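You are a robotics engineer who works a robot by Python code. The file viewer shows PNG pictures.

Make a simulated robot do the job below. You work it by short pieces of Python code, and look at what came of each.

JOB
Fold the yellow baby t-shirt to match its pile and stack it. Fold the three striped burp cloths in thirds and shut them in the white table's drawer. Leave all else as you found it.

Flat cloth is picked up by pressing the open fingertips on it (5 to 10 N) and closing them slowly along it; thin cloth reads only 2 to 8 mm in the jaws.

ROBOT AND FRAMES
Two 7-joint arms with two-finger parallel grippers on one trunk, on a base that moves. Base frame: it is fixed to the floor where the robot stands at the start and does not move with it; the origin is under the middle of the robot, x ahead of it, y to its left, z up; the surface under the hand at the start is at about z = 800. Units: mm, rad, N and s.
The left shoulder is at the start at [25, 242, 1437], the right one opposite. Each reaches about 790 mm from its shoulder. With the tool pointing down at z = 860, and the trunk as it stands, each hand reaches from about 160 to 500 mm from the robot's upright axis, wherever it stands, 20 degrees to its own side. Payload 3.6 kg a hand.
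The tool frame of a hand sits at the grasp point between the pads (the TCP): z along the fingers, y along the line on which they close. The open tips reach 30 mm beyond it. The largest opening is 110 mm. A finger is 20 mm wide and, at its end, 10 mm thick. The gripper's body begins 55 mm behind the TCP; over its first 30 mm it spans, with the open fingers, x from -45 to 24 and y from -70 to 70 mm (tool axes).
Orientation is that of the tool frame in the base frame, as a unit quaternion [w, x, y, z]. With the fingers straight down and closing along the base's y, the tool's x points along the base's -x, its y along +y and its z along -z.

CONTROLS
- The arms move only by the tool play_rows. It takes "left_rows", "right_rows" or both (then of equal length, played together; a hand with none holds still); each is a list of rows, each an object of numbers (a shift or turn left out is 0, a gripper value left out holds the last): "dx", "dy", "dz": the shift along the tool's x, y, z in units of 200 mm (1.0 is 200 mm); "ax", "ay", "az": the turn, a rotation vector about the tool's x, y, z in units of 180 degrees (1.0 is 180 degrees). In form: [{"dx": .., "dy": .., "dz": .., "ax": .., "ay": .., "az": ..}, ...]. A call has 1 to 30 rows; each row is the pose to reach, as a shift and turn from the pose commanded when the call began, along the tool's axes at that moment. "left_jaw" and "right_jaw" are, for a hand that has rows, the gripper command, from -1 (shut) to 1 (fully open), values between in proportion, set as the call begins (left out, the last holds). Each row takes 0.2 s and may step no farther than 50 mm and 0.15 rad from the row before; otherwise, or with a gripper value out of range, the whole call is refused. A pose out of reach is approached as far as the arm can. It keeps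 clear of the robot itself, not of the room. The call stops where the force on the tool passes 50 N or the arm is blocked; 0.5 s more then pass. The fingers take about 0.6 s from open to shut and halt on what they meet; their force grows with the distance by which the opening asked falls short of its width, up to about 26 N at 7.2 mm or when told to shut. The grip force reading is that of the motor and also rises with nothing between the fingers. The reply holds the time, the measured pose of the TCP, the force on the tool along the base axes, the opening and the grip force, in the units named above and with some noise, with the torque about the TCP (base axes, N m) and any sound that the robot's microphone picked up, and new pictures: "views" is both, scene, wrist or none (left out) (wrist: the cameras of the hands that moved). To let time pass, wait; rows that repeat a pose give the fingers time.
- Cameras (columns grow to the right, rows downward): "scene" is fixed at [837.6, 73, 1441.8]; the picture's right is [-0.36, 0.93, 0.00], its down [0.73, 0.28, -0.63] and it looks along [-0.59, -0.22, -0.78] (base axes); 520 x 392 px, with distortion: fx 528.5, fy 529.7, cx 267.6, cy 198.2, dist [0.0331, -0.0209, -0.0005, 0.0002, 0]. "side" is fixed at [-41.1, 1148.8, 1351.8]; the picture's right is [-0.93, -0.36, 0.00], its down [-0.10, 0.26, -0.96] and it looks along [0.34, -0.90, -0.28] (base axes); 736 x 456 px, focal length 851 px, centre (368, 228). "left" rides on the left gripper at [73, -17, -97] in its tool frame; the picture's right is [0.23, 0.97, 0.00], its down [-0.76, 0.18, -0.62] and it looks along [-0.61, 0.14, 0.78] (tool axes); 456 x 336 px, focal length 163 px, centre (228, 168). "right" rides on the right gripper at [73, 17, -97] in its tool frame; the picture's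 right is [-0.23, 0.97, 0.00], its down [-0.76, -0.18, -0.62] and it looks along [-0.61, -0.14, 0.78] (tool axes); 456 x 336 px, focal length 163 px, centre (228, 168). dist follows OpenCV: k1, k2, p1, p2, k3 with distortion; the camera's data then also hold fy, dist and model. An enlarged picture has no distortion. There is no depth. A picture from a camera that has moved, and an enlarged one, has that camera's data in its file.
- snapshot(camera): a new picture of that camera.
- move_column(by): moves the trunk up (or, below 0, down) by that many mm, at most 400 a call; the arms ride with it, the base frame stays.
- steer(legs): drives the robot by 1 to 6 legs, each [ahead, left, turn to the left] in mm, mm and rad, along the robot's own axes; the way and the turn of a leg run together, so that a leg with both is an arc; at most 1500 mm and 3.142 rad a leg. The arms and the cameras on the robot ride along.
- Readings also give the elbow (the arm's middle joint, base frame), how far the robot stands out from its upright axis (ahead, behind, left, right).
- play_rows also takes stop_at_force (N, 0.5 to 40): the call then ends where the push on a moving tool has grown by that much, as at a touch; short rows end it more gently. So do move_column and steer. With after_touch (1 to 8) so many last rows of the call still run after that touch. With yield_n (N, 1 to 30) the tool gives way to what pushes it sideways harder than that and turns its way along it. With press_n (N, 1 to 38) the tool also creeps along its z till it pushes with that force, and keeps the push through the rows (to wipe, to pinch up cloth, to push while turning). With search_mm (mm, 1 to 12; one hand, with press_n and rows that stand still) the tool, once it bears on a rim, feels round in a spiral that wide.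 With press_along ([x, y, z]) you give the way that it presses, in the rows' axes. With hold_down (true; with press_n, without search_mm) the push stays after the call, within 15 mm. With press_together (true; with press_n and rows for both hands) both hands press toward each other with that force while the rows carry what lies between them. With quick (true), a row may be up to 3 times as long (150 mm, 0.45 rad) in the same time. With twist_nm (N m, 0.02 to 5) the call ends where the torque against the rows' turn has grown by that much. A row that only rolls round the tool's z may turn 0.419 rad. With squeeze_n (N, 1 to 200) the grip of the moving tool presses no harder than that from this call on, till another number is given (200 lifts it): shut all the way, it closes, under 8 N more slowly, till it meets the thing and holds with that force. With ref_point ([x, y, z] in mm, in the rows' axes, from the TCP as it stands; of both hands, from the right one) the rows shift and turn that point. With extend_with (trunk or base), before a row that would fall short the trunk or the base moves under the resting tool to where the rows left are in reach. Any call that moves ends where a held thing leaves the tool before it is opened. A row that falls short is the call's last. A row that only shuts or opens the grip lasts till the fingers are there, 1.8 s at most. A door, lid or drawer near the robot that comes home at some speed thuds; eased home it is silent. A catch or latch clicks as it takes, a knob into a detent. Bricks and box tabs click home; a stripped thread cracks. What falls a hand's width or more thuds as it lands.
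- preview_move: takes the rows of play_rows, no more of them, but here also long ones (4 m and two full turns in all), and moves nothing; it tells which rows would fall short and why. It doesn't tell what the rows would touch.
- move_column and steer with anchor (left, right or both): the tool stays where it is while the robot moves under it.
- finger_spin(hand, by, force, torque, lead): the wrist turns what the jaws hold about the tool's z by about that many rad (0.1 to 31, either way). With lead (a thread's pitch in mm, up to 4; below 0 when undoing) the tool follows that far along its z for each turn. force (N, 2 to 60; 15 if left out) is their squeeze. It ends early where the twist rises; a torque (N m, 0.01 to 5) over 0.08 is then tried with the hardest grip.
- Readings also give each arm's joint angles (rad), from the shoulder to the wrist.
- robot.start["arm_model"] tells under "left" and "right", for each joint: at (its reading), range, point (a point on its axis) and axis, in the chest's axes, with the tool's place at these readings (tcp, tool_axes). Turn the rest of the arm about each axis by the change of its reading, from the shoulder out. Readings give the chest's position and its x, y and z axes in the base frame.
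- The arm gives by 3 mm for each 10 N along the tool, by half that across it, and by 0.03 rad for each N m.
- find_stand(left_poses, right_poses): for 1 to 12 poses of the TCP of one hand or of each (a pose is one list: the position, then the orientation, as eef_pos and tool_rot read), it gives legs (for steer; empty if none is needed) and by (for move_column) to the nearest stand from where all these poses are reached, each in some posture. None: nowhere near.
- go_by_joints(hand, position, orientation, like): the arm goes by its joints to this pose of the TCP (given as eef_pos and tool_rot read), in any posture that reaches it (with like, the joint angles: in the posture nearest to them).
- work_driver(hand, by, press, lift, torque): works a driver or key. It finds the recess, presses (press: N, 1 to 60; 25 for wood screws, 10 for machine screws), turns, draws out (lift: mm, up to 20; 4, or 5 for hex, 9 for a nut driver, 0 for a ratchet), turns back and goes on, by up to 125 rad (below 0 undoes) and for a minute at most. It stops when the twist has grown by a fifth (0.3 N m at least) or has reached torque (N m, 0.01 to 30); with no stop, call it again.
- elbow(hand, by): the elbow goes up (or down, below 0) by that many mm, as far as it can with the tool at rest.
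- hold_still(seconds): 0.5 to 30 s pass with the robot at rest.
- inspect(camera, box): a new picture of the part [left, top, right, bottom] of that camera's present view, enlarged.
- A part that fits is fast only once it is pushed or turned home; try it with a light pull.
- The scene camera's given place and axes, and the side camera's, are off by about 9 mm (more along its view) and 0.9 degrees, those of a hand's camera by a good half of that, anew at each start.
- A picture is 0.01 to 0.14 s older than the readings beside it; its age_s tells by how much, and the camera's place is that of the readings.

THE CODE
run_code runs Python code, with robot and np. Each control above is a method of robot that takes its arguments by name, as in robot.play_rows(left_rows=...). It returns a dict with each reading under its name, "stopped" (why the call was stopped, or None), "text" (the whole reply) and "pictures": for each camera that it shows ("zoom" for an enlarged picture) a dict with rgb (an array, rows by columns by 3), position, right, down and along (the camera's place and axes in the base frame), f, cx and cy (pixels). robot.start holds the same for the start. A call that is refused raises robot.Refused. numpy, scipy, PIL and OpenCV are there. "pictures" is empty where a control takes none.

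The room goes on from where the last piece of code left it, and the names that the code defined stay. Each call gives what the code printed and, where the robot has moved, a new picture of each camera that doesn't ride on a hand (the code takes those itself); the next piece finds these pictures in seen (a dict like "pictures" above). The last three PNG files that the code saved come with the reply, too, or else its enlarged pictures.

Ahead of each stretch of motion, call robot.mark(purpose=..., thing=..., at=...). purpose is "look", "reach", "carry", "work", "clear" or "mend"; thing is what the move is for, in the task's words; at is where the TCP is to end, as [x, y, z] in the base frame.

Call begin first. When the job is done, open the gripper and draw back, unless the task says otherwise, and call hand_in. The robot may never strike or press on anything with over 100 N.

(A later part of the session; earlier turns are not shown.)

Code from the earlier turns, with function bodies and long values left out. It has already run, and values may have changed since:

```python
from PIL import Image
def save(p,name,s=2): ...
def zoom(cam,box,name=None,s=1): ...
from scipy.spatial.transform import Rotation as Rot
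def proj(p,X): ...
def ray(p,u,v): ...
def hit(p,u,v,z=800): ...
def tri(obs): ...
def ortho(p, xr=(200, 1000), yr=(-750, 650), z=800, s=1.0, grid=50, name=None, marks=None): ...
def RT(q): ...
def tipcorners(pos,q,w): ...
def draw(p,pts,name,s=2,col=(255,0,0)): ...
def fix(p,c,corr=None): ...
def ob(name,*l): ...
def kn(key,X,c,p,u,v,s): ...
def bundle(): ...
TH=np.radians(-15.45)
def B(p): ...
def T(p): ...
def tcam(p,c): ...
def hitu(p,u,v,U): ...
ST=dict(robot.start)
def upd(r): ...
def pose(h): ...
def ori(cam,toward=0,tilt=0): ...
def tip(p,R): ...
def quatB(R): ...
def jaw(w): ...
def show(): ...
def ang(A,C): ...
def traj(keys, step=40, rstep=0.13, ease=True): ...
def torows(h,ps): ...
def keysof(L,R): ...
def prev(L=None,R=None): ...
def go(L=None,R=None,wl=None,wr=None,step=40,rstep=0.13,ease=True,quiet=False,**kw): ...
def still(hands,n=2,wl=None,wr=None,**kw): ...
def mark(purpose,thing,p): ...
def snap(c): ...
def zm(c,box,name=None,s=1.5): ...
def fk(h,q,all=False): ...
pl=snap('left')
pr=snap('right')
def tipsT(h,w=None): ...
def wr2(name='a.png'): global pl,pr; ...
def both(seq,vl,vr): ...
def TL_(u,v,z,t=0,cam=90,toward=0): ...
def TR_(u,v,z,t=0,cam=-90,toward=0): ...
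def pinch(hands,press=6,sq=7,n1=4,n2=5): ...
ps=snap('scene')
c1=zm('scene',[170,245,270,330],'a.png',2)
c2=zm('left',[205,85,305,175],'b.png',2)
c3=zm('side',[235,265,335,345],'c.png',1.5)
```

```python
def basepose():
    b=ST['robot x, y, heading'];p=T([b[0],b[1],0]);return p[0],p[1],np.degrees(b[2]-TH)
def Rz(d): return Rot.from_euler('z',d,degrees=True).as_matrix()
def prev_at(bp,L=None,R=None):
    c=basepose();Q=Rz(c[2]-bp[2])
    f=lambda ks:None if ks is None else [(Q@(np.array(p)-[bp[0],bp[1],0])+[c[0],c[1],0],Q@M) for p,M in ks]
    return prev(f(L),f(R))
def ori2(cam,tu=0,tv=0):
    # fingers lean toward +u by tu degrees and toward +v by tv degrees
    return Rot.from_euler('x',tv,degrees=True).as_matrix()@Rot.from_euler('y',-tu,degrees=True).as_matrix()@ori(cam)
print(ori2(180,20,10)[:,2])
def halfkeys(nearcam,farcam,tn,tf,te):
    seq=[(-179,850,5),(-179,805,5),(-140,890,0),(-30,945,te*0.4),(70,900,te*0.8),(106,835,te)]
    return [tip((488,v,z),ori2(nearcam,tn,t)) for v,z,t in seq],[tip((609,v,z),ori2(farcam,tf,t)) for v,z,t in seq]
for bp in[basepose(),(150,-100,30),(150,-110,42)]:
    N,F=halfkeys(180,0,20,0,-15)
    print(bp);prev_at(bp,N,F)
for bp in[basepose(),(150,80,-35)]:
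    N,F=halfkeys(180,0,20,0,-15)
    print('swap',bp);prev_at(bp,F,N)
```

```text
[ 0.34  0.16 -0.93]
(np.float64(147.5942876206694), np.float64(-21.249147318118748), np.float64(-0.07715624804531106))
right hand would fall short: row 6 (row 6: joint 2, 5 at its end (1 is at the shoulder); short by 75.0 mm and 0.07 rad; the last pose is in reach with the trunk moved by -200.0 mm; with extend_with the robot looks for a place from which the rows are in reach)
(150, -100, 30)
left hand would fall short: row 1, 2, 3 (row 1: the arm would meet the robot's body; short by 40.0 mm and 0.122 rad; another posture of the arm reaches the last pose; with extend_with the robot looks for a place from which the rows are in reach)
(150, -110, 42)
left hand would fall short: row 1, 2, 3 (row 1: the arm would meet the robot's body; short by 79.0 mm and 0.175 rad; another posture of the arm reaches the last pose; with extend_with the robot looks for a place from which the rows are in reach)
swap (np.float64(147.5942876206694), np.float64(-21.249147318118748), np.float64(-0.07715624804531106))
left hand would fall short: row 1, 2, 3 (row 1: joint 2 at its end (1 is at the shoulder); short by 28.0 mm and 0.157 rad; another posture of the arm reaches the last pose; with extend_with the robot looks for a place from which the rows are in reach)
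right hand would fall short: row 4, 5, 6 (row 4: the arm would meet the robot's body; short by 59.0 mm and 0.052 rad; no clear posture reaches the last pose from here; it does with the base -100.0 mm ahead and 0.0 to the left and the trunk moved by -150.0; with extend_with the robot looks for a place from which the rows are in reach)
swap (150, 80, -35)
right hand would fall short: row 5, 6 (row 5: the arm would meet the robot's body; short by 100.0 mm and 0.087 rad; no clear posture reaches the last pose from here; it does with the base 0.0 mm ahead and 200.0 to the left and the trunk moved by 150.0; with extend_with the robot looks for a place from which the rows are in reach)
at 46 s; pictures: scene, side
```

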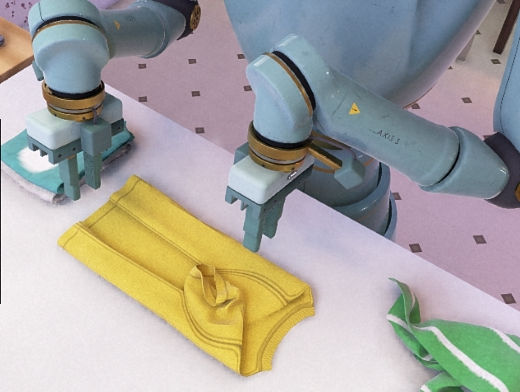

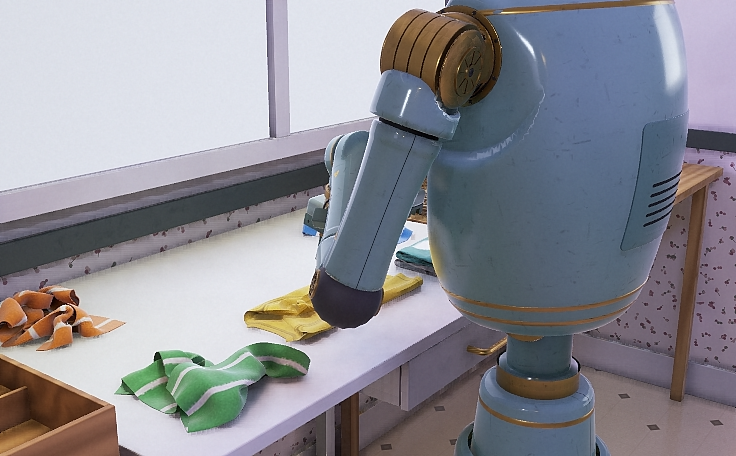

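```python
print('collide test');prev([tip((520,-20,900),ori(90))],[tip((520,-40,900),ori(-90))])
for bp in[basepose(),(150,-20,10),(150,-20,20),(155,-60,20),(155,-50,15),(155,20,10)]:
    for tn,tf,te in[(15,0,0),(15,0,-10)]:
        N,F=halfkeys(180,0,tn,tf,te)
        print(np.round(bp),tn,tf,te,end=': ');prev_at(bp,N,F)
```

```text
collide test
left hand would fall short: row 1 (row 1: the arm would meet the other arm; short by 22.0 mm and 0.052 rad; another posture of the arm reaches the last pose; with extend_with the robot looks for a place from which the rows are in reach)
right hand would fall short: row 1 (row 1: the arm would meet the other arm; short by 39.0 mm and 0.07 rad; another posture of the arm reaches the last pose; with extend_with the robot looks for a place from which the rows are in reach)
[148. -21.  -0.] 15 0 0: right hand would fall short: row 2, 6 (row 2: the arm would meet the other arm; short by 8.0 mm and 0.0 rad; another posture of the arm reaches the last pose; with extend_with the robot looks for a place from which the rows are in reach)
[148. -21.  -0.] 15 0 -10: right hand would fall short: row 2, 6 (row 2: the arm would meet the other arm; short by 8.0 mm and 0.0 rad; the last pose is in reach with the trunk moved by -150.0 mm; with extend_with the robot looks for a place from which the rows are in reach)
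[150 -20  10] 15 0 0: left hand would fall short: row 1, 2 (row 1: joint 2 at its end (1 is at the shoulder); short by 28.0 mm and 0.122 rad; another posture of the arm reaches the last pose; with extend_with the robot looks for a place from which the rows are in reach)
[150 -20  10] 15 0 -10: left hand would fall short: row 1, 2 (row 1: joint 2 at its end (1 is at the shoulder); short by 28.0 mm and 0.122 rad; another posture of the arm reaches the last pose; with extend_with the robot looks for a place from which the rows are in reach)
right hand would fall short: row 6 (row 6: the arm would meet the robot's body; short by 9.0 mm and 0.0 rad; another posture of the arm reaches the last pose; with extend_with the robot looks for a place from which the rows are in reach)
[150 -20  20] 15 0 0: left hand would fall short: row 1, 2, 3 (row 1: the arm would meet the robot's body; short by 80.0 mm and 0.279 rad; another posture of the arm reaches the last pose; with extend_with the robot looks for a place from which the rows are in reach)
[150 -20  20] 15 0 -10: left hand would fall short: row 1, 2, 3 (row 1: the arm would meet the robot's body; short by 80.0 mm and 0.279 rad; another posture of the arm reaches the last pose; with extend_with the robot looks for a place from which the rows are in reach)
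[155 -60  20] 15 0 0: left hand would fall short: row 1, 2, 3 (row 1: the arm would meet the robot's body; short by 36.0 mm and 0.14 rad; another posture of the arm reaches the last pose; with extend_with the robot looks for a place from which the rows are in reach)
[155 -60  20] 15 0 -10: left hand would fall short: row 1, 2, 3 (row 1: the arm would meet the robot's body; short by 36.0 mm and 0.14 rad; another posture of the arm reaches the last pose; with extend_with the robot looks for a place from which the rows are in reach)
[155 -50  15] 15 0 0: left hand would fall short: row 1, 2 (row 1: joint 2 at its end (1 is at the shoulder); short by 23.0 mm and 0.087 rad; another posture of the arm reaches the last pose; with extend_with the robot looks for a place from which the rows are in reach)
[155 -50  15] 15 0 -10: left hand would fall short: row 1, 2 (row 1: joint 2 at its end (1 is at the shoulder); short by 23.0 mm and 0.087 rad; another posture of the arm reaches the last pose; with extend_with the robot looks for a place from which the rows are in reach)
[155  20  10] 15 0 0: left hand would fall short: row 1, 2, 3 (row 1: joint 2 at its end (1 is at the shoulder); short by 66.0 mm and 0.262 rad; another posture of the arm reaches the last pose; with extend_with the robot looks for a place from which the rows are in reach)
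[155  20  10] 15 0 -10: left hand would fall short: row 1, 2, 3 (row 1: joint 2 at its end (1 is at the shoulder); short by 66.0 mm and 0.262 rad; another posture of the arm reaches the last pose; with extend_with the robot looks for a place from which the rows are in reach)
at 46 s; pictures: scene, side
```

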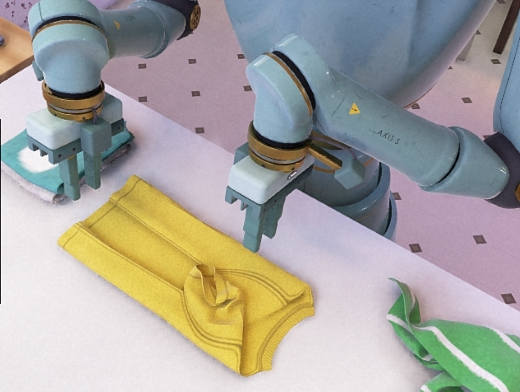

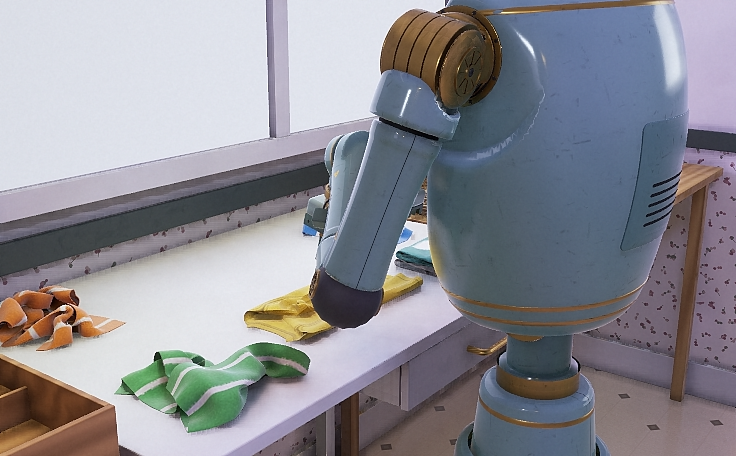

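```python
import io,contextlib
def short(f,*a):
    b=io.StringIO()
    with contextlib.redirect_stdout(b):r=f(*a)
    return ' | '.join(l.split('; another')[0].split('; with extend')[0] for l in r['text'].split('\n'))
def halfkeys(nearcam,farcam,tn,tf,te,tn2=None,tf2=None):
    tn2=tn if tn2 is None else tn2;tf2=tf if tf2 is None else tf2
    seq=[(-179,850,5,0),(-179,802,5,0),(-140,890,3,.2),(-30,945,te*0.4,.6),(70,900,te*0.8,1),(106,835,te,1)]
    return [tip((488,v,z),ori2(nearcam,tn+(tn2-tn)*k,t)) for v,z,t,k in seq],[tip((609,v,z),ori2(farcam,tf+(tf2-tf)*k,t)) for v,z,t,k in seq]
for a in[(20,0,0),(20,0,0,25,10),(20,0,-5,30,15),(20,0,-10,30,20),(20,0,-10,25,20),(20,0,-15,35,28),(18,0,0,20,12)]:
    N,F=halfkeys(180,0,*a);print(a,short(prev,N,F))
```

```text
(20, 0, 0) right hand would fall short: row 6 (row 6: the arm would meet the robot's body; short by 62.0 mm and 0.0 rad
(20, 0, 0, 25, 10) right hand would fall short: row 6 (row 6: the arm would meet the robot's body; short by 59.0 mm and 0.0 rad
(20, 0, -5, 30, 15) right hand would fall short: row 6 (row 6: the arm would meet the robot's body; short by 61.0 mm and 0.017 rad
(20, 0, -10, 30, 20) right hand would fall short: row 6 (row 6: the arm would meet the robot's body; short by 61.0 mm and 0.035 rad; the last pose is in reach with the trunk moved by -150.0 mm
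(20, 0, -10, 25, 20) right hand would fall short: row 6 (row 6: the arm would meet the robot's body; short by 61.0 mm and 0.035 rad; the last pose is in reach with the trunk moved by -150.0 mm
(20, 0, -15, 35, 28) left hand would fall short: row 4, 5 (row 4: the arm would meet the robot's body; short by 25.0 mm and 0.035 rad | right hand would fall short: row 6 (row 6: the arm would meet the robot's body; short by 56.0 mm and 0.052 rad; the last pose is in reach with the trunk moved by -150.0 mm
(18, 0, 0, 20, 12) right hand would fall short: row 6 (row 6: the arm would meet the robot's body; short by 62.0 mm and 0.0 rad
at 46 s; pictures: scene, side
```

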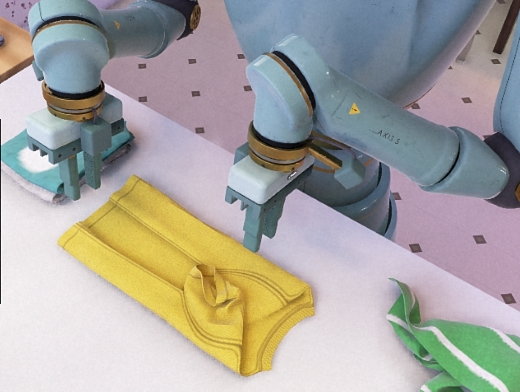

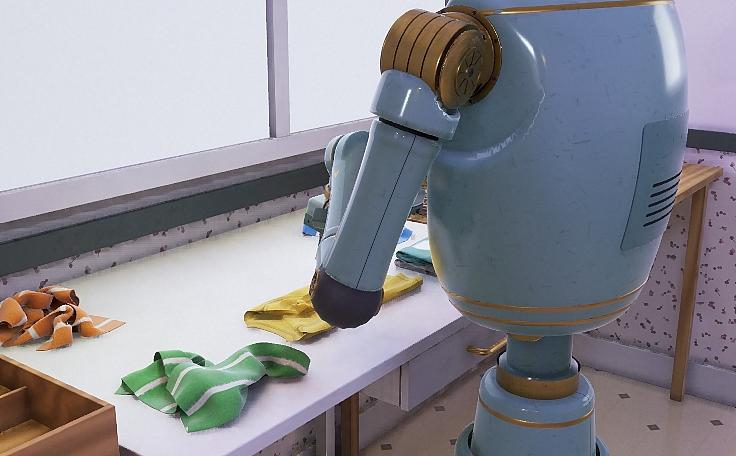

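```python
def NF(seq,un=488,uf=609,tn=20,tf=0):
    return [tip((un,v,z),ori2(180,tn,t)) for v,z,t in seq],[tip((uf,v,z+2),ori2(0,tf,t)) for v,z,t in seq]
N,F=NF([(-179,850,5),(-179,802,5),(-160,860,3),(-115,915,0)]);print(short(prev,N,F))
for vb in(100,130):
  for te in(-15,-25):
    N,F=NF([(-115+vb+21,915,0),(70,900,te*.6),(106,835,te),(135,835,te),(150,900,te)]);print(vb,te,short(prev_at,(148,vb,0),N,F))
  for t in (0,20,30):
    R=[tip((548,-20,900),ori(180)),tip((548,-20,802),ori(180)),tip((548,30,1000),ori(180)),tip((430,-313,1010),ori(90)),tip((565,-313,850),ori2(90,-t))]
    print(vb,'pile cam90',t,short(prev_at,(148,vb,0),None,R))
    R=[tip((548,-20,900),ori(0)),tip((548,-20,802),ori(0)),tip((548,30,1000),ori(0)),tip((430,-313,1010),ori(-90)),tip((565,-313,850),ori2(-90,-t))]
    print(vb,'pile cam-90',t,short(prev_at,(148,vb,0),None,R))
```

```text
every row is in reach
100 -15 every row is in reach
100 -25 right hand would fall short: row 4 (row 4: joint 2, 5 at its end (1 is at the shoulder); short by 8.0 mm and 0.0 rad
100 pile cam90 0 right hand would fall short: row 3, 4, 5 (row 3: joint 6, 7 at its end (1 is at the shoulder); short by 42.0 mm and 0.0 rad
100 pile cam-90 0 right hand would fall short: row 3, 4, 5 (row 3: joint 5, 6 at its end (1 is at the shoulder); short by 12.0 mm and 0.0 rad
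100 pile cam90 20 right hand would fall short: row 3, 4, 5 (row 3: joint 6, 7 at its end (1 is at the shoulder); short by 42.0 mm and 0.0 rad
100 pile cam-90 20 right hand would fall short: row 3, 4, 5 (row 3: joint 5, 6 at its end (1 is at the shoulder); short by 12.0 mm and 0.0 rad
100 pile cam90 30 right hand would fall short: row 3, 4, 5 (row 3: joint 6, 7 at its end (1 is at the shoulder); short by 42.0 mm and 0.0 rad
100 pile cam-90 30 right hand would fall short: row 3, 4, 5 (row 3: joint 5, 6 at its end (1 is at the shoulder); short by 12.0 mm and 0.0 rad
130 -15 every row is in reach
130 -25 every row is in reach
130 pile cam90 0 right hand would fall short: row 3, 4, 5 (row 3: joint 6, 7 at its end (1 is at the shoulder); short by 30.0 mm and 0.0 rad
130 pile cam-90 0 right hand would fall short: row 3, 4, 5 (row 3: joint 5, 6 at its end (1 is at the shoulder); short by 18.0 mm and 0.0 rad
130 pile cam90 20 right hand would fall short: row 3, 4, 5 (row 3: joint 6, 7 at its end (1 is at the shoulder); short by 30.0 mm and 0.0 rad
130 pile cam-90 20 right hand would fall short: row 3, 4, 5 (row 3: joint 5, 6 at its end (1 is at the shoulder); short by 18.0 mm and 0.0 rad
130 pile cam90 30 right hand would fall short: row 3, 4, 5 (row 3: joint 6, 7 at its end (1 is at the shoulder); short by 30.0 mm and 0.0 rad
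130 pile cam-90 30 right hand would fall short: row 3, 4, 5 (row 3: joint 5, 6 at its end (1 is at the shoulder); short by 18.0 mm and 0.0 rad
at 46 s; pictures: scene, side
```

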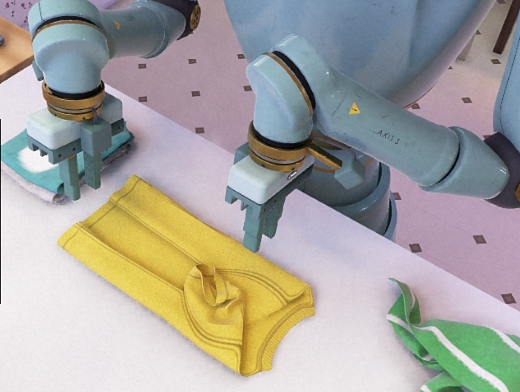

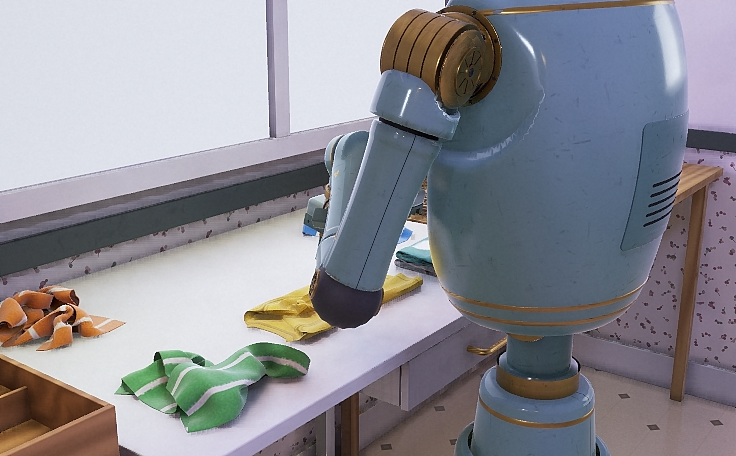

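```python
def prevgo(L=None,R=None,step=40,rstep=0.13):
    tr=traj(keysof(L,R),step,rstep)
    N=len(next(iter(tr.values())));idx=np.unique(np.linspace(0,N-1,min(N,30)).round().astype(int))
    r=robot.preview_move(**{h+'_rows':torows(h,[v[i] for i in idx]) for h,v in tr.items()})
    t=' | '.join(l.split('; with extend')[0] for l in r['text'].split('\n'));print(N,'rows:',t)
    return 'every row' in t
L=[tip((482,-90,872),ori2(150,20,3)),tip((488,-178,832),ori2(180,20,5))]
R=[tip((605,-180,862),ori2(-25,3,3)),tip((609,-178,834),ori2(0,0,5))]
if prevgo(L,R):
    mark('reach','yellow baby t-shirt',[609,-180,864])
    go(L,R,wl=32,wr=32)
    wr2('b.png')
    a=ortho(pl,xr=(420,680),yr=(-280,-80),z=808,s=3,marks=tipsT('left'))
    b=ortho(pr,xr=(420,680),yr=(-280,-80),z=808,s=3,marks=tipsT('right'))
    Image.fromarray(np.hstack([a,b])).save('a.png')
```

```text
14 rows: every row is in reach
STOPPED stopped in row 14 (left hand): the arm was blocked (arm near the robot's body); the commanded pose is now the measured one
["left joints allow a turn about the tool's z of: [3.316, 0.0]", "right joints allow a turn about the tool's z of: [0.175, -2.793]", 'stops so far: 1', "stopped in row 14 (left hand): the arm was blocked (arm near the robot's body); the commanded pose is now the measured one"]
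!! left off by 17.2 0.088
!! right off by 4.9 0.07
left tcp [ 476.5 -165.1  867.8] tip [ 486.7 -162.6  839.7] z [ 0.34  0.09 -0.94] x [-0.94  0.12 -0.33] w 32.4 gf 0.0 F [ 0.2  0.1 -0.4] q [ 0.76 -0.28 -1.47  1.35  1.05 -2.17  2.14] el [ 382.  107. 1038.]
right tcp [ 608.6 -180.4  868.8] tip [ 608.7 -177.8  838.9] z [ 0.    0.08 -1.  ] x [ 1.   -0.07 -0.  ] w 31.7 gf 0.0 F [-0.2  0.1  0. ] q [ 0.49  0.14 -0.37  1.58  2.6   2.39 -0.42] el [ 344. -295.  990.]
t 50.6 base [148. -21.   0.] -0.1 chest z 1266.6 stopped stopped in row 14 (left hand): the arm was blocked (arm near the robot's body); the commanded pose is now the measured one
at 51 s; pictures: scene, side, b.png, a.png
```

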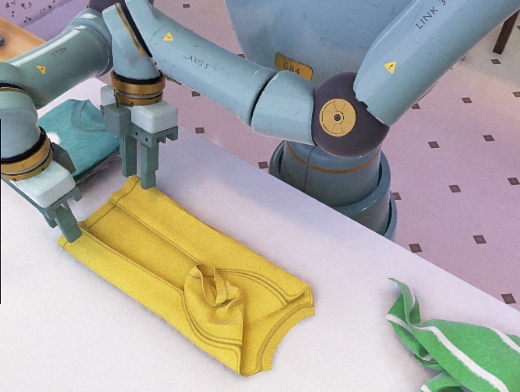

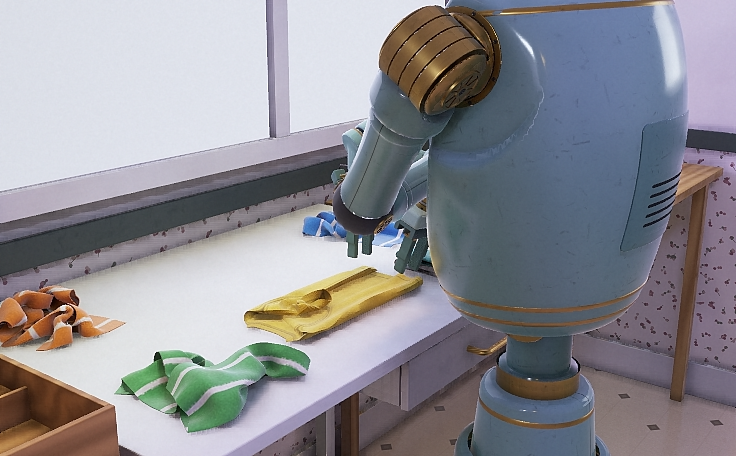

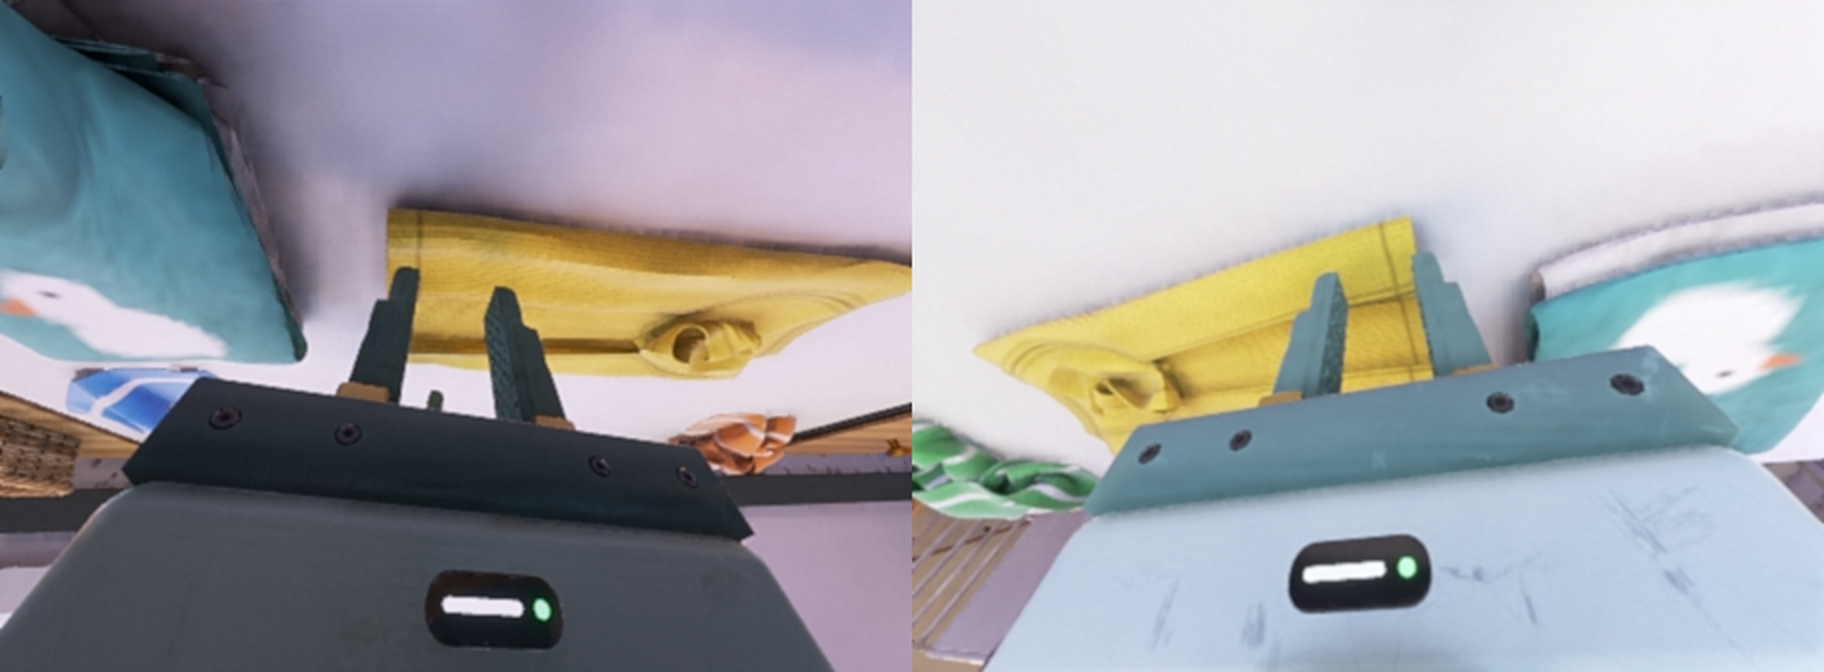

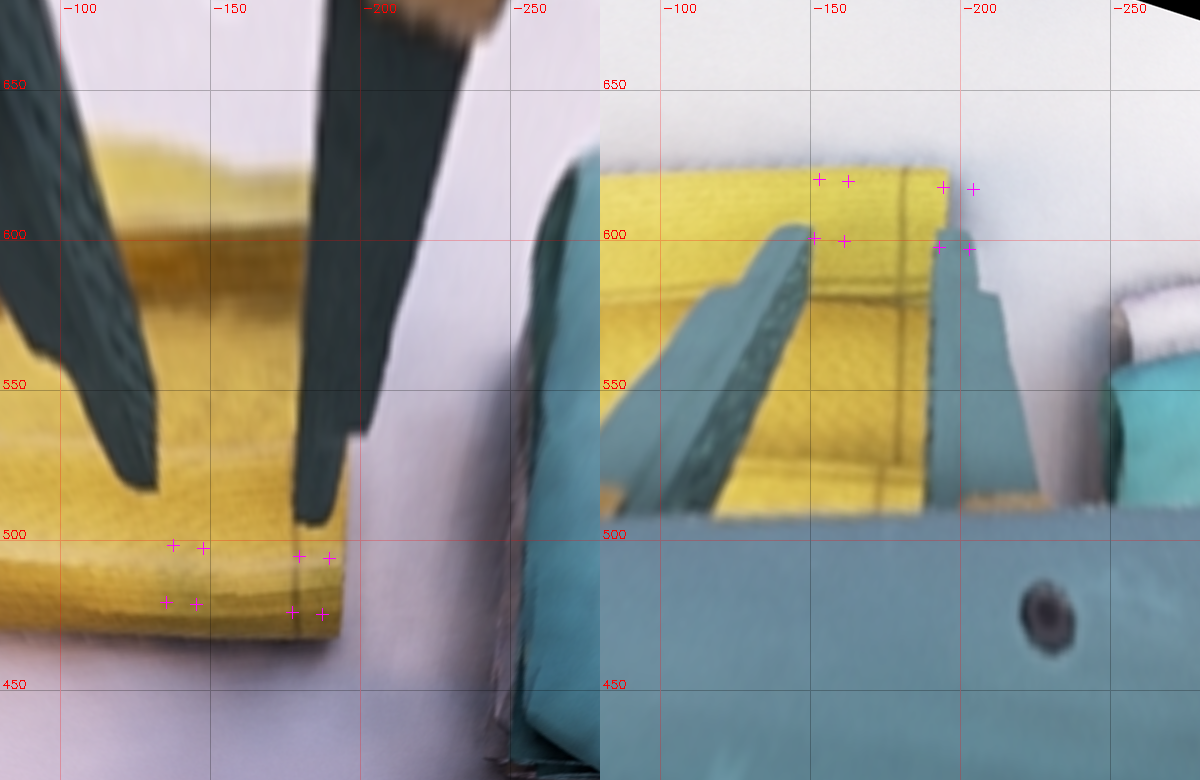

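```python
mark('reach','yellow baby t-shirt',[609,-180,836])
r=upd(robot.steer(legs=[[0,-60,0]],anchor='both'));show()
L=[tip((487,-178,826),ori2(180,20,5)),tip((487,-180,808),ori2(180,20,5))]
R=[tip((609,-181,826),ori2(0,0,5)),tip((609,-181.5,808),ori2(0,0,5))]
if prevgo(L,R):
    go(L,R,step=15)
    wr2('b.png')
    a=ortho(pl,xr=(420,680),yr=(-280,-80),z=806,s=3,marks=tipsT('left'))
    b=ortho(pr,xr=(420,680),yr=(-280,-80),z=806,s=3,marks=tipsT('right'))
    Image.fromarray(np.hstack([a,b])).save('a.png')
```

```text
left tcp [ 476.6 -163.3  868.1] tip [ 486.8 -160.8  840. ] z [ 0.34  0.08 -0.94] x [-0.94  0.12 -0.33] w 32.4 gf 0.0 F [0. 0. 0.] q [ 0.71 -0.08 -1.43  1.61  1.09 -2.28  2.18] el [ 382.  107. 1017.]
right tcp [ 609.3 -179.   869. ] tip [ 609.4 -176.5  839.1] z [ 0.    0.08 -1.  ] x [ 1.   -0.07 -0.  ] w 31.7 gf 0.2 F [-0.3 -0.2 -0.2] q [ 0.52  0.01 -0.43  1.52  2.52  2.37 -0.35] el [ 352. -313.  992.]
t 52.6 base [151. -80.   0.] 0.1 chest z 1266.4 stopped None
3 rows: left hand would fall short: row 2, 3 (row 2: the arm would meet the other arm; short by 3.0 mm and 0.017 rad; the last pose is in reach with the trunk moved by 50.0 mm
at 53 s; pictures: scene, side
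```

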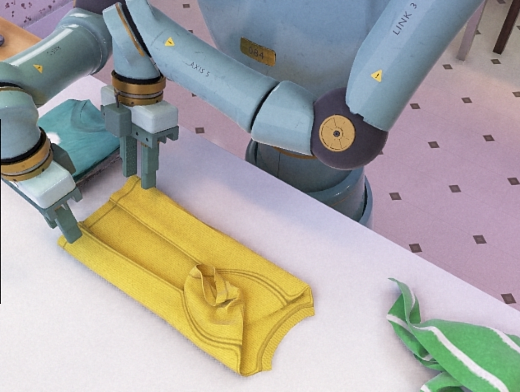

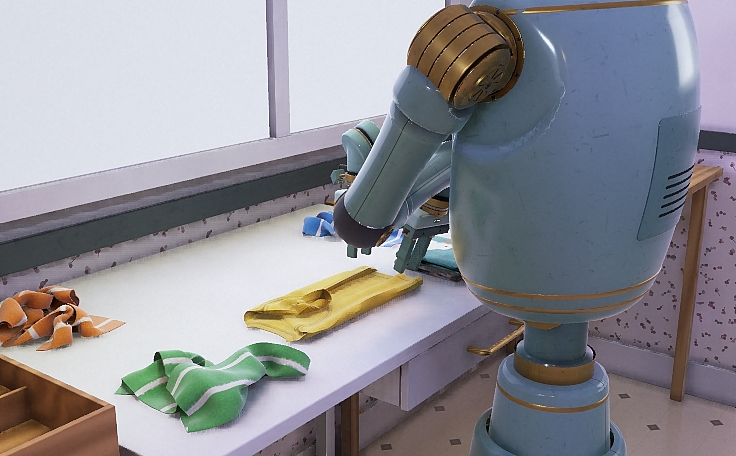

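```python
for tl,tr_,tn in[(5,8,20),(3,8,20),(3,8,23),(3,8,17),(2,7,20),(0,6,20),(0,8,23)]:
    L=[tip((487,-178,826),ori2(180,tn,tl)),tip((487,-180,799),ori2(180,tn,tl)),tip((487,-160,860),ori2(180,tn,0)),tip((487,-125,905),ori2(180,tn,-4))]
    R=[tip((609,-181,826),ori2(0,0,tr_)),tip((609,-181.5,801),ori2(0,0,tr_)),tip((609,-161,862),ori2(0,0,3)),tip((609,-126,907),ori2(0,0,0))]
    print(tl,tr_,tn,end=' ');prevgo(L,R,step=15)
```

```text
5 8 20 13 rows: every row is in reach
3 8 20 13 rows: left hand would fall short: row 3, 4, 8 (row 3: the arm would meet the other arm; short by 7.0 mm and 0.0 rad; another posture of the arm reaches the last pose
3 8 23 13 rows: left hand would fall short: row 3, 4 (row 3: the arm would meet the other arm; short by 4.0 mm and 0.0 rad; another posture of the arm reaches the last pose
3 8 17 13 rows: left hand would fall short: row 3, 4, 8 (row 3: the arm would meet the other arm; short by 6.0 mm and 0.0 rad; another posture of the arm reaches the last pose
2 7 20 13 rows: every row is in reach
0 6 20 13 rows: every row is in reach
0 8 23 13 rows: every row is in reach
at 53 s; pictures: scene, side
```

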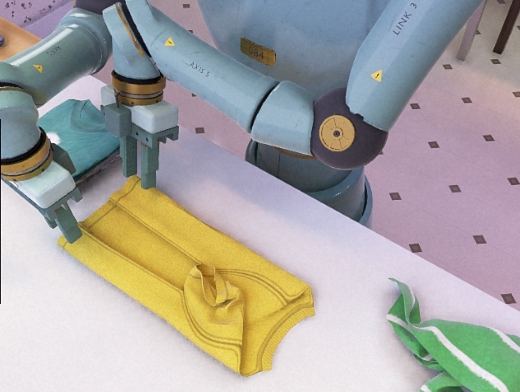

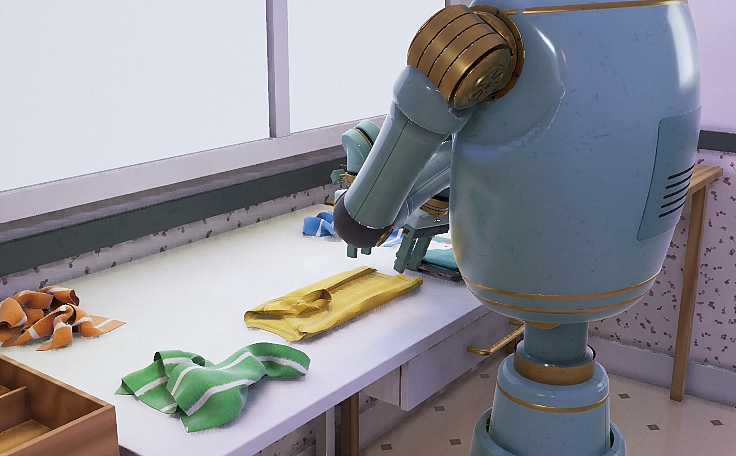

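```python
r=upd(robot.elbow(hand='right',by=45));show()
L=[tip((489,-178,826),ori2(180,20,4)),tip((489,-180,809),ori2(180,20,4))]
R=[tip((609,-181,826),ori2(0,0,6)),tip((609,-181.5,809),ori2(0,0,6))]
if prevgo(L,R,step=15):
    go(L,R,step=15)
    wr2('b.png')
    a=ortho(pl,xr=(420,680),yr=(-280,-80),z=806,s=3,marks=tipsT('left'))
    b=ortho(pr,xr=(420,680),yr=(-280,-80),z=806,s=3,marks=tipsT('right'))
    Image.fromarray(np.hstack([a,b])).save('a.png')
```

```text
left tcp [ 476.7 -163.4  868.1] tip [ 486.9 -160.9  840. ] z [ 0.34  0.09 -0.94] x [-0.94  0.12 -0.33] w 32.4 gf 0.0 F [0.1 0.  0.2] q [ 0.71 -0.08 -1.43  1.61  1.09 -2.29  2.18] el [ 382.  107. 1017.]
right tcp [ 609.3 -179.3  869.2] tip [ 609.3 -176.8  839.3] z [ 0.    0.08 -1.  ] x [ 1.   -0.07 -0.  ] w 31.7 gf 0.0 F [-0.2  0.  -0.2] q [ 0.59  0.14 -0.61  1.52  2.79  2.27 -0.12] el [ 370. -349. 1004.]
t 53.4 base [151. -80.   0.] 0.1 chest z 1266.2 stopped None
4 rows: every row is in reach
["left joints allow a turn about the tool's z of: [3.491, -0.873]", "right joints allow a turn about the tool's z of: [0.524, -2.793]", 'stops so far: 1']
left tcp [ 478.7 -181.7  837.1] tip [ 489.  -179.8  809. ] z [ 0.34  0.07 -0.94] x [-0.94  0.03 -0.34] w 32.4 gf 0.0 F [0.2 0.1 0.4] q [ 0.71 -0.13 -1.48  1.47  0.96 -2.08  2.17] el [ 379.   93. 1017.]
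right tcp [ 609.  -184.8  839.3] tip [ 609.  -181.6  809.5] z [-0.    0.11 -0.99] x [ 1.  0. -0.] w 31.7 gf 0.1 F [ 0.   0.  -0.1] q [ 0.51  0.07 -0.48  1.45  2.72  2.18 -0.27] el [ 350. -330.  990.]
t 54.7 base [151. -80.   0.] 0.1 chest z 1265.9 stopped None
at 55 s; pictures: scene, side, b.png, a.png
```

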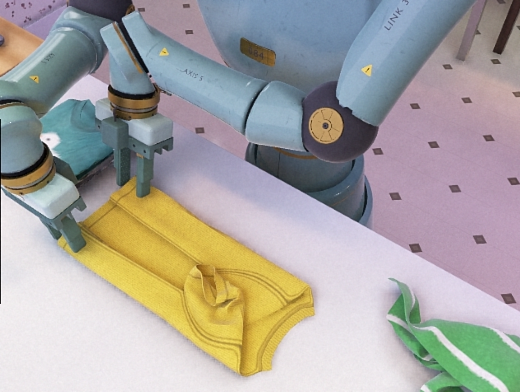

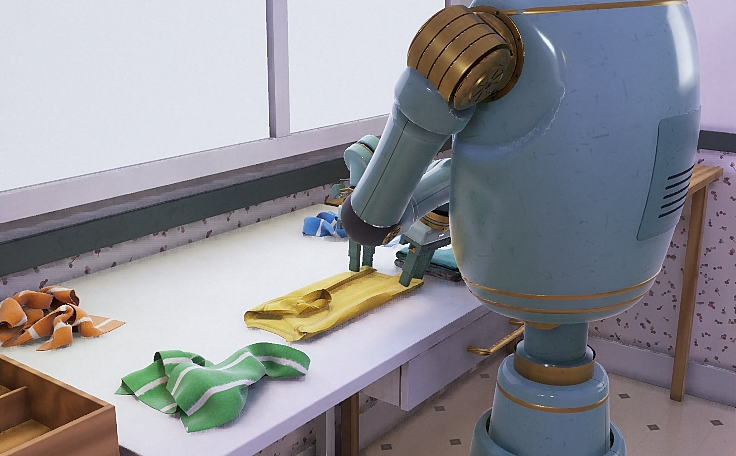

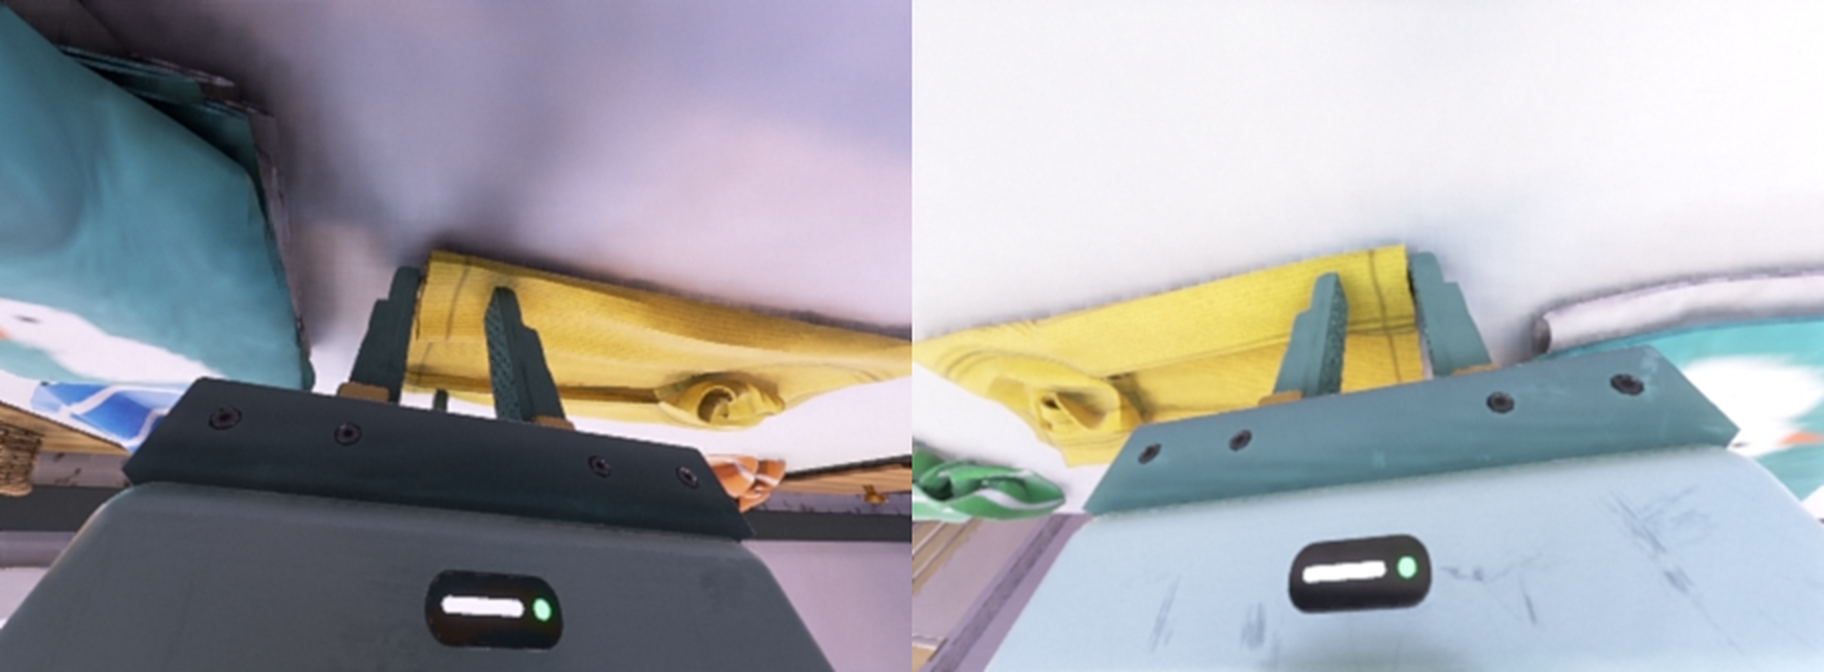

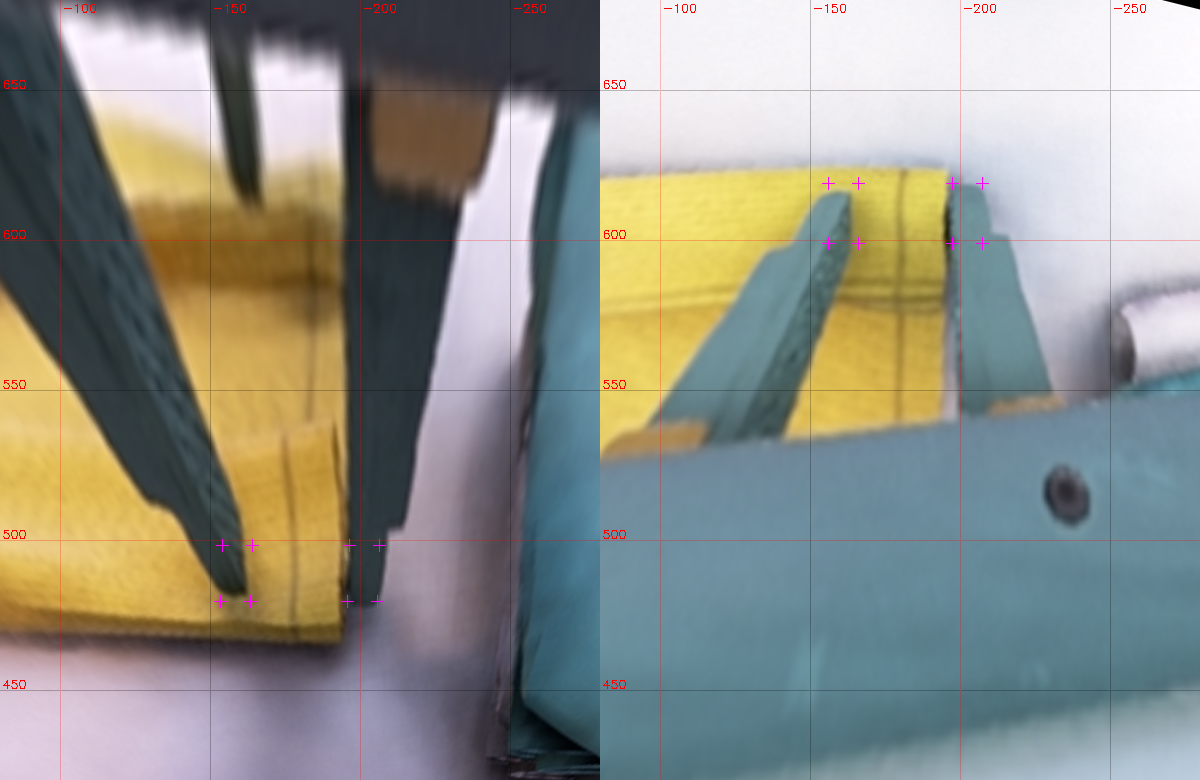

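```python
mark('work','yellow baby t-shirt',[609,-184,834])
pinch(['left','right'],press=7)
wr2('b.png')
zm('side',[330,230,450,310],'c.png')
ps=snap('scene');ortho(ps,xr=(400,700),yr=(-260,240),z=812,s=2.5,name='a.png');
```

```text
["left joints allow a turn about the tool's z of: [3.491, -0.873]", "right joints allow a turn about the tool's z of: [0.349, -2.793]", 'stops so far: 1']
["left joints allow a turn about the tool's z of: [3.491, -0.873]", "right joints allow a turn about the tool's z of: [0.349, -2.793]", 'stops so far: 1']
left tcp [ 480.4 -181.3  835.2] tip [ 490.5 -179.3  807. ] z [ 0.34  0.07 -0.94] x [-0.94  0.02 -0.34] w 6.5 gf 7.8 F [0.2 1.3 6.3] q [ 0.71 -0.13 -1.47  1.46  0.95 -2.07  2.15] el [ 379.   93. 1017.]
right tcp [ 608.3 -182.   834.4] tip [ 608.3 -178.8  804.6] z [ 0.    0.11 -0.99] x [1. 0. 0.] w 9.4 gf 7.9 F [-0.6  1.   7.7] q [ 0.5   0.05 -0.46  1.44  2.72  2.16 -0.27] el [ 348. -325.  989.]
t 59.0 base [151. -80.   0.] 0.1 chest z 1265.9 stopped None
at 59 s; pictures: scene, side, b.png, c.png, a.png
```

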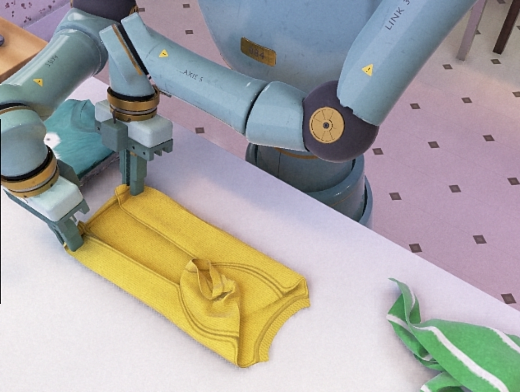

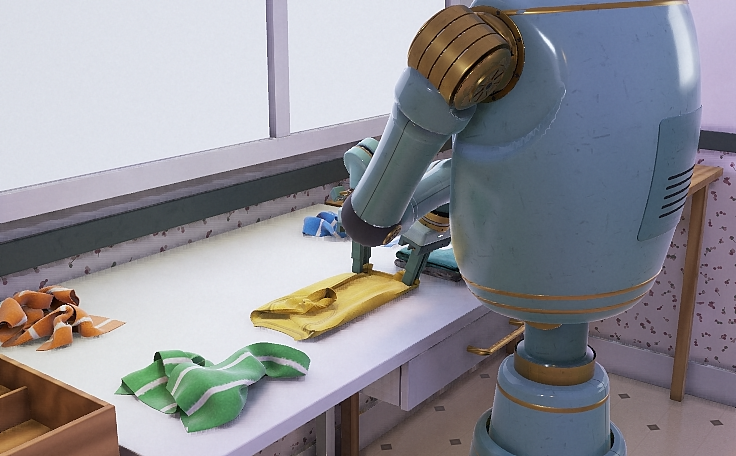

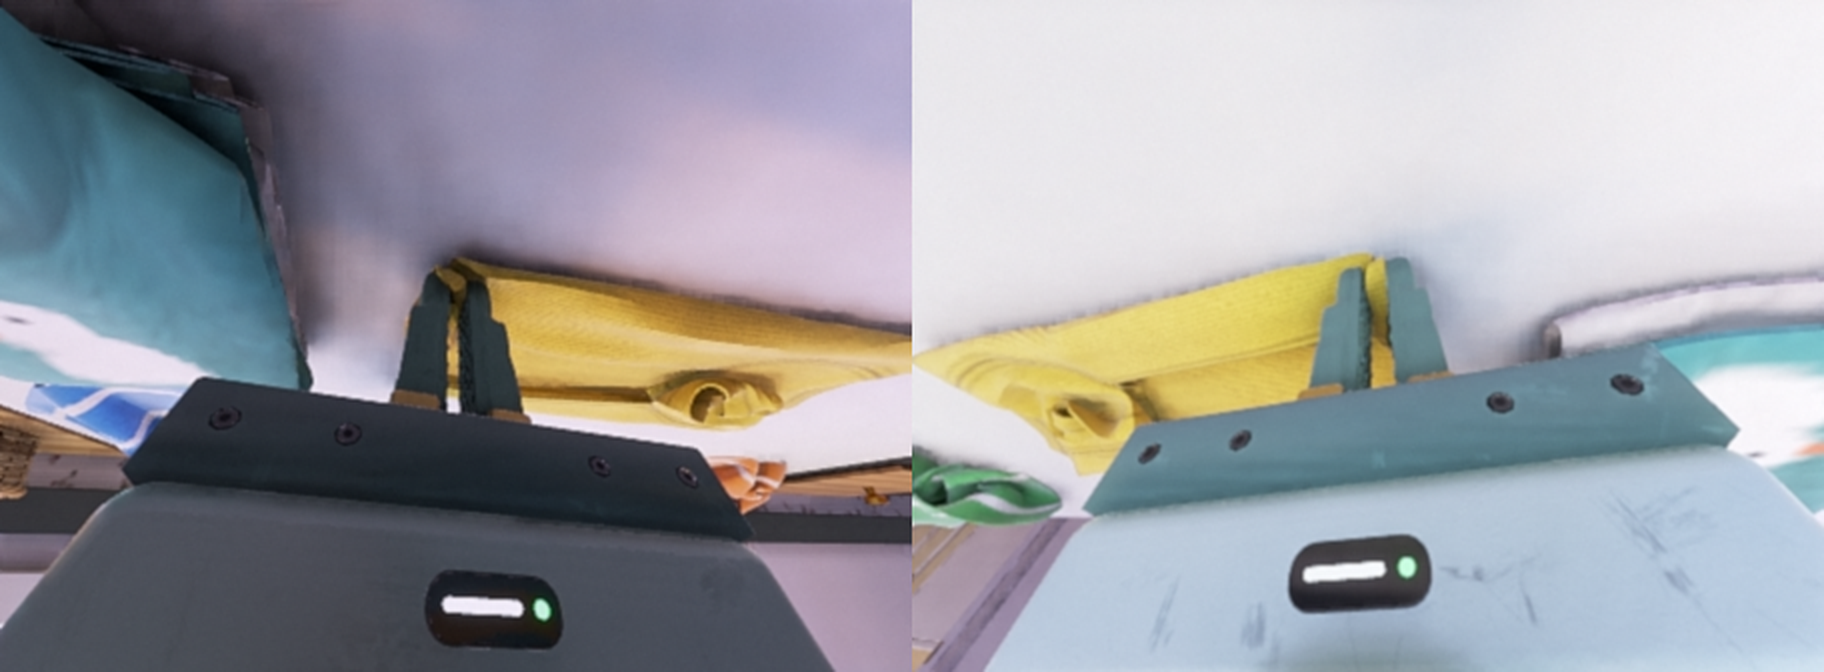

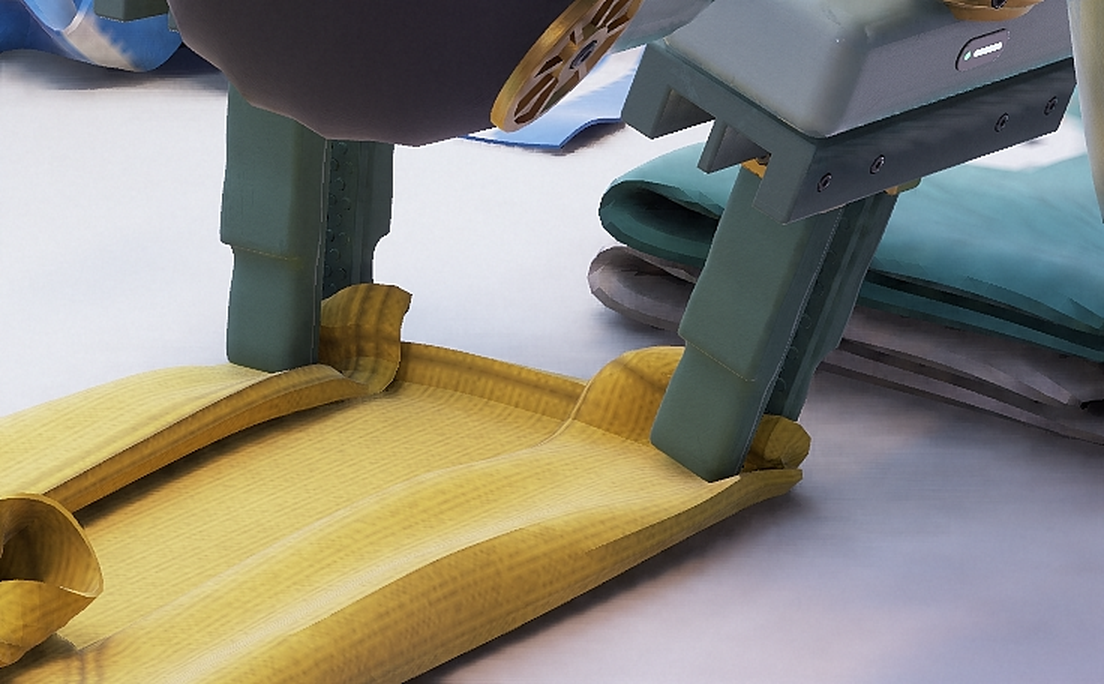

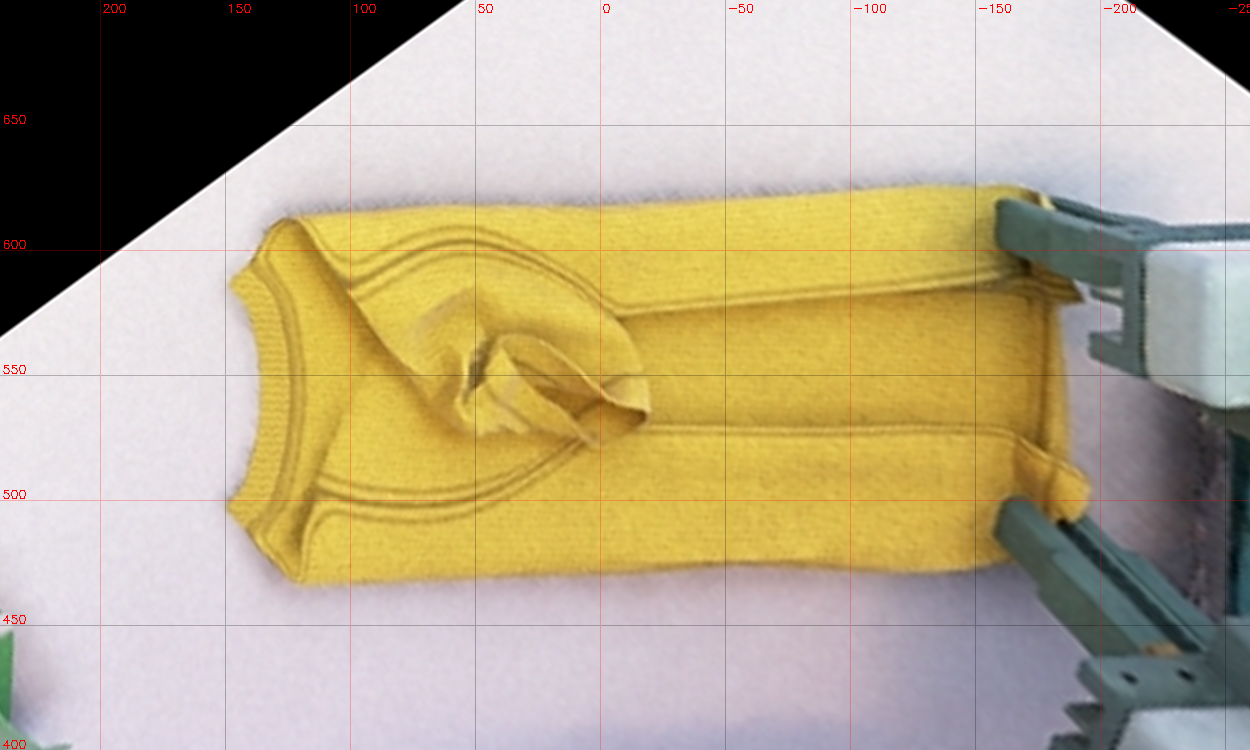

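```python
mark('work','yellow baby t-shirt',[602,115,860])
L=[tip((490,-177,822),ori2(180,20,3)),tip((489,-158,868),ori2(180,20,0)),tip((487,-122,908),ori2(180,20,-4))]
R=[tip((609,-176,821),ori2(0,0,6)),tip((608,-157,868),ori2(0,0,4)),tip((606,-121,908),ori2(0,0,0))]
if prevgo(L,R,step=20):
    r=go(L,R,wl=0,wr=0,step=20,squeeze_n=200)
    zm('side',[220,190,450,350],'c.png');wr2('b.png')
```

```text
8 rows: every row is in reach
["left joints allow a turn about the tool's z of: [3.665, -1.047]", "right joints allow a turn about the tool's z of: [3.665, -2.967]", 'stops so far: 1']
left tcp [ 476.2 -119.8  933.6] tip [ 486.5 -121.6  905.5] z [ 0.34 -0.06 -0.94] x [-0.94 -0.02 -0.34] w 3.6 gf 26.1 F [ 0.4 -0.2 -0.3] q [ 0.67  0.09 -1.26  1.99  1.23 -2.46  2.34] el [ 378.  160. 1008.]
right tcp [ 606.6 -122.5  934.8] tip [ 606.6 -122.5  904.8] z [ 0.  0. -1.] x [ 1.   -0.01  0.  ] w 5.0 gf 26.3 F [-0.2 -0.1  0. ] q [ 0.73  0.   -0.69  1.52  2.45  2.67 -0.34] el [ 403. -305. 1028.]
t 61.1 base [151. -80.   0.] 0.1 chest z 1266.5 stopped None
at 61 s; pictures: scene, side, c.png, b.png
```

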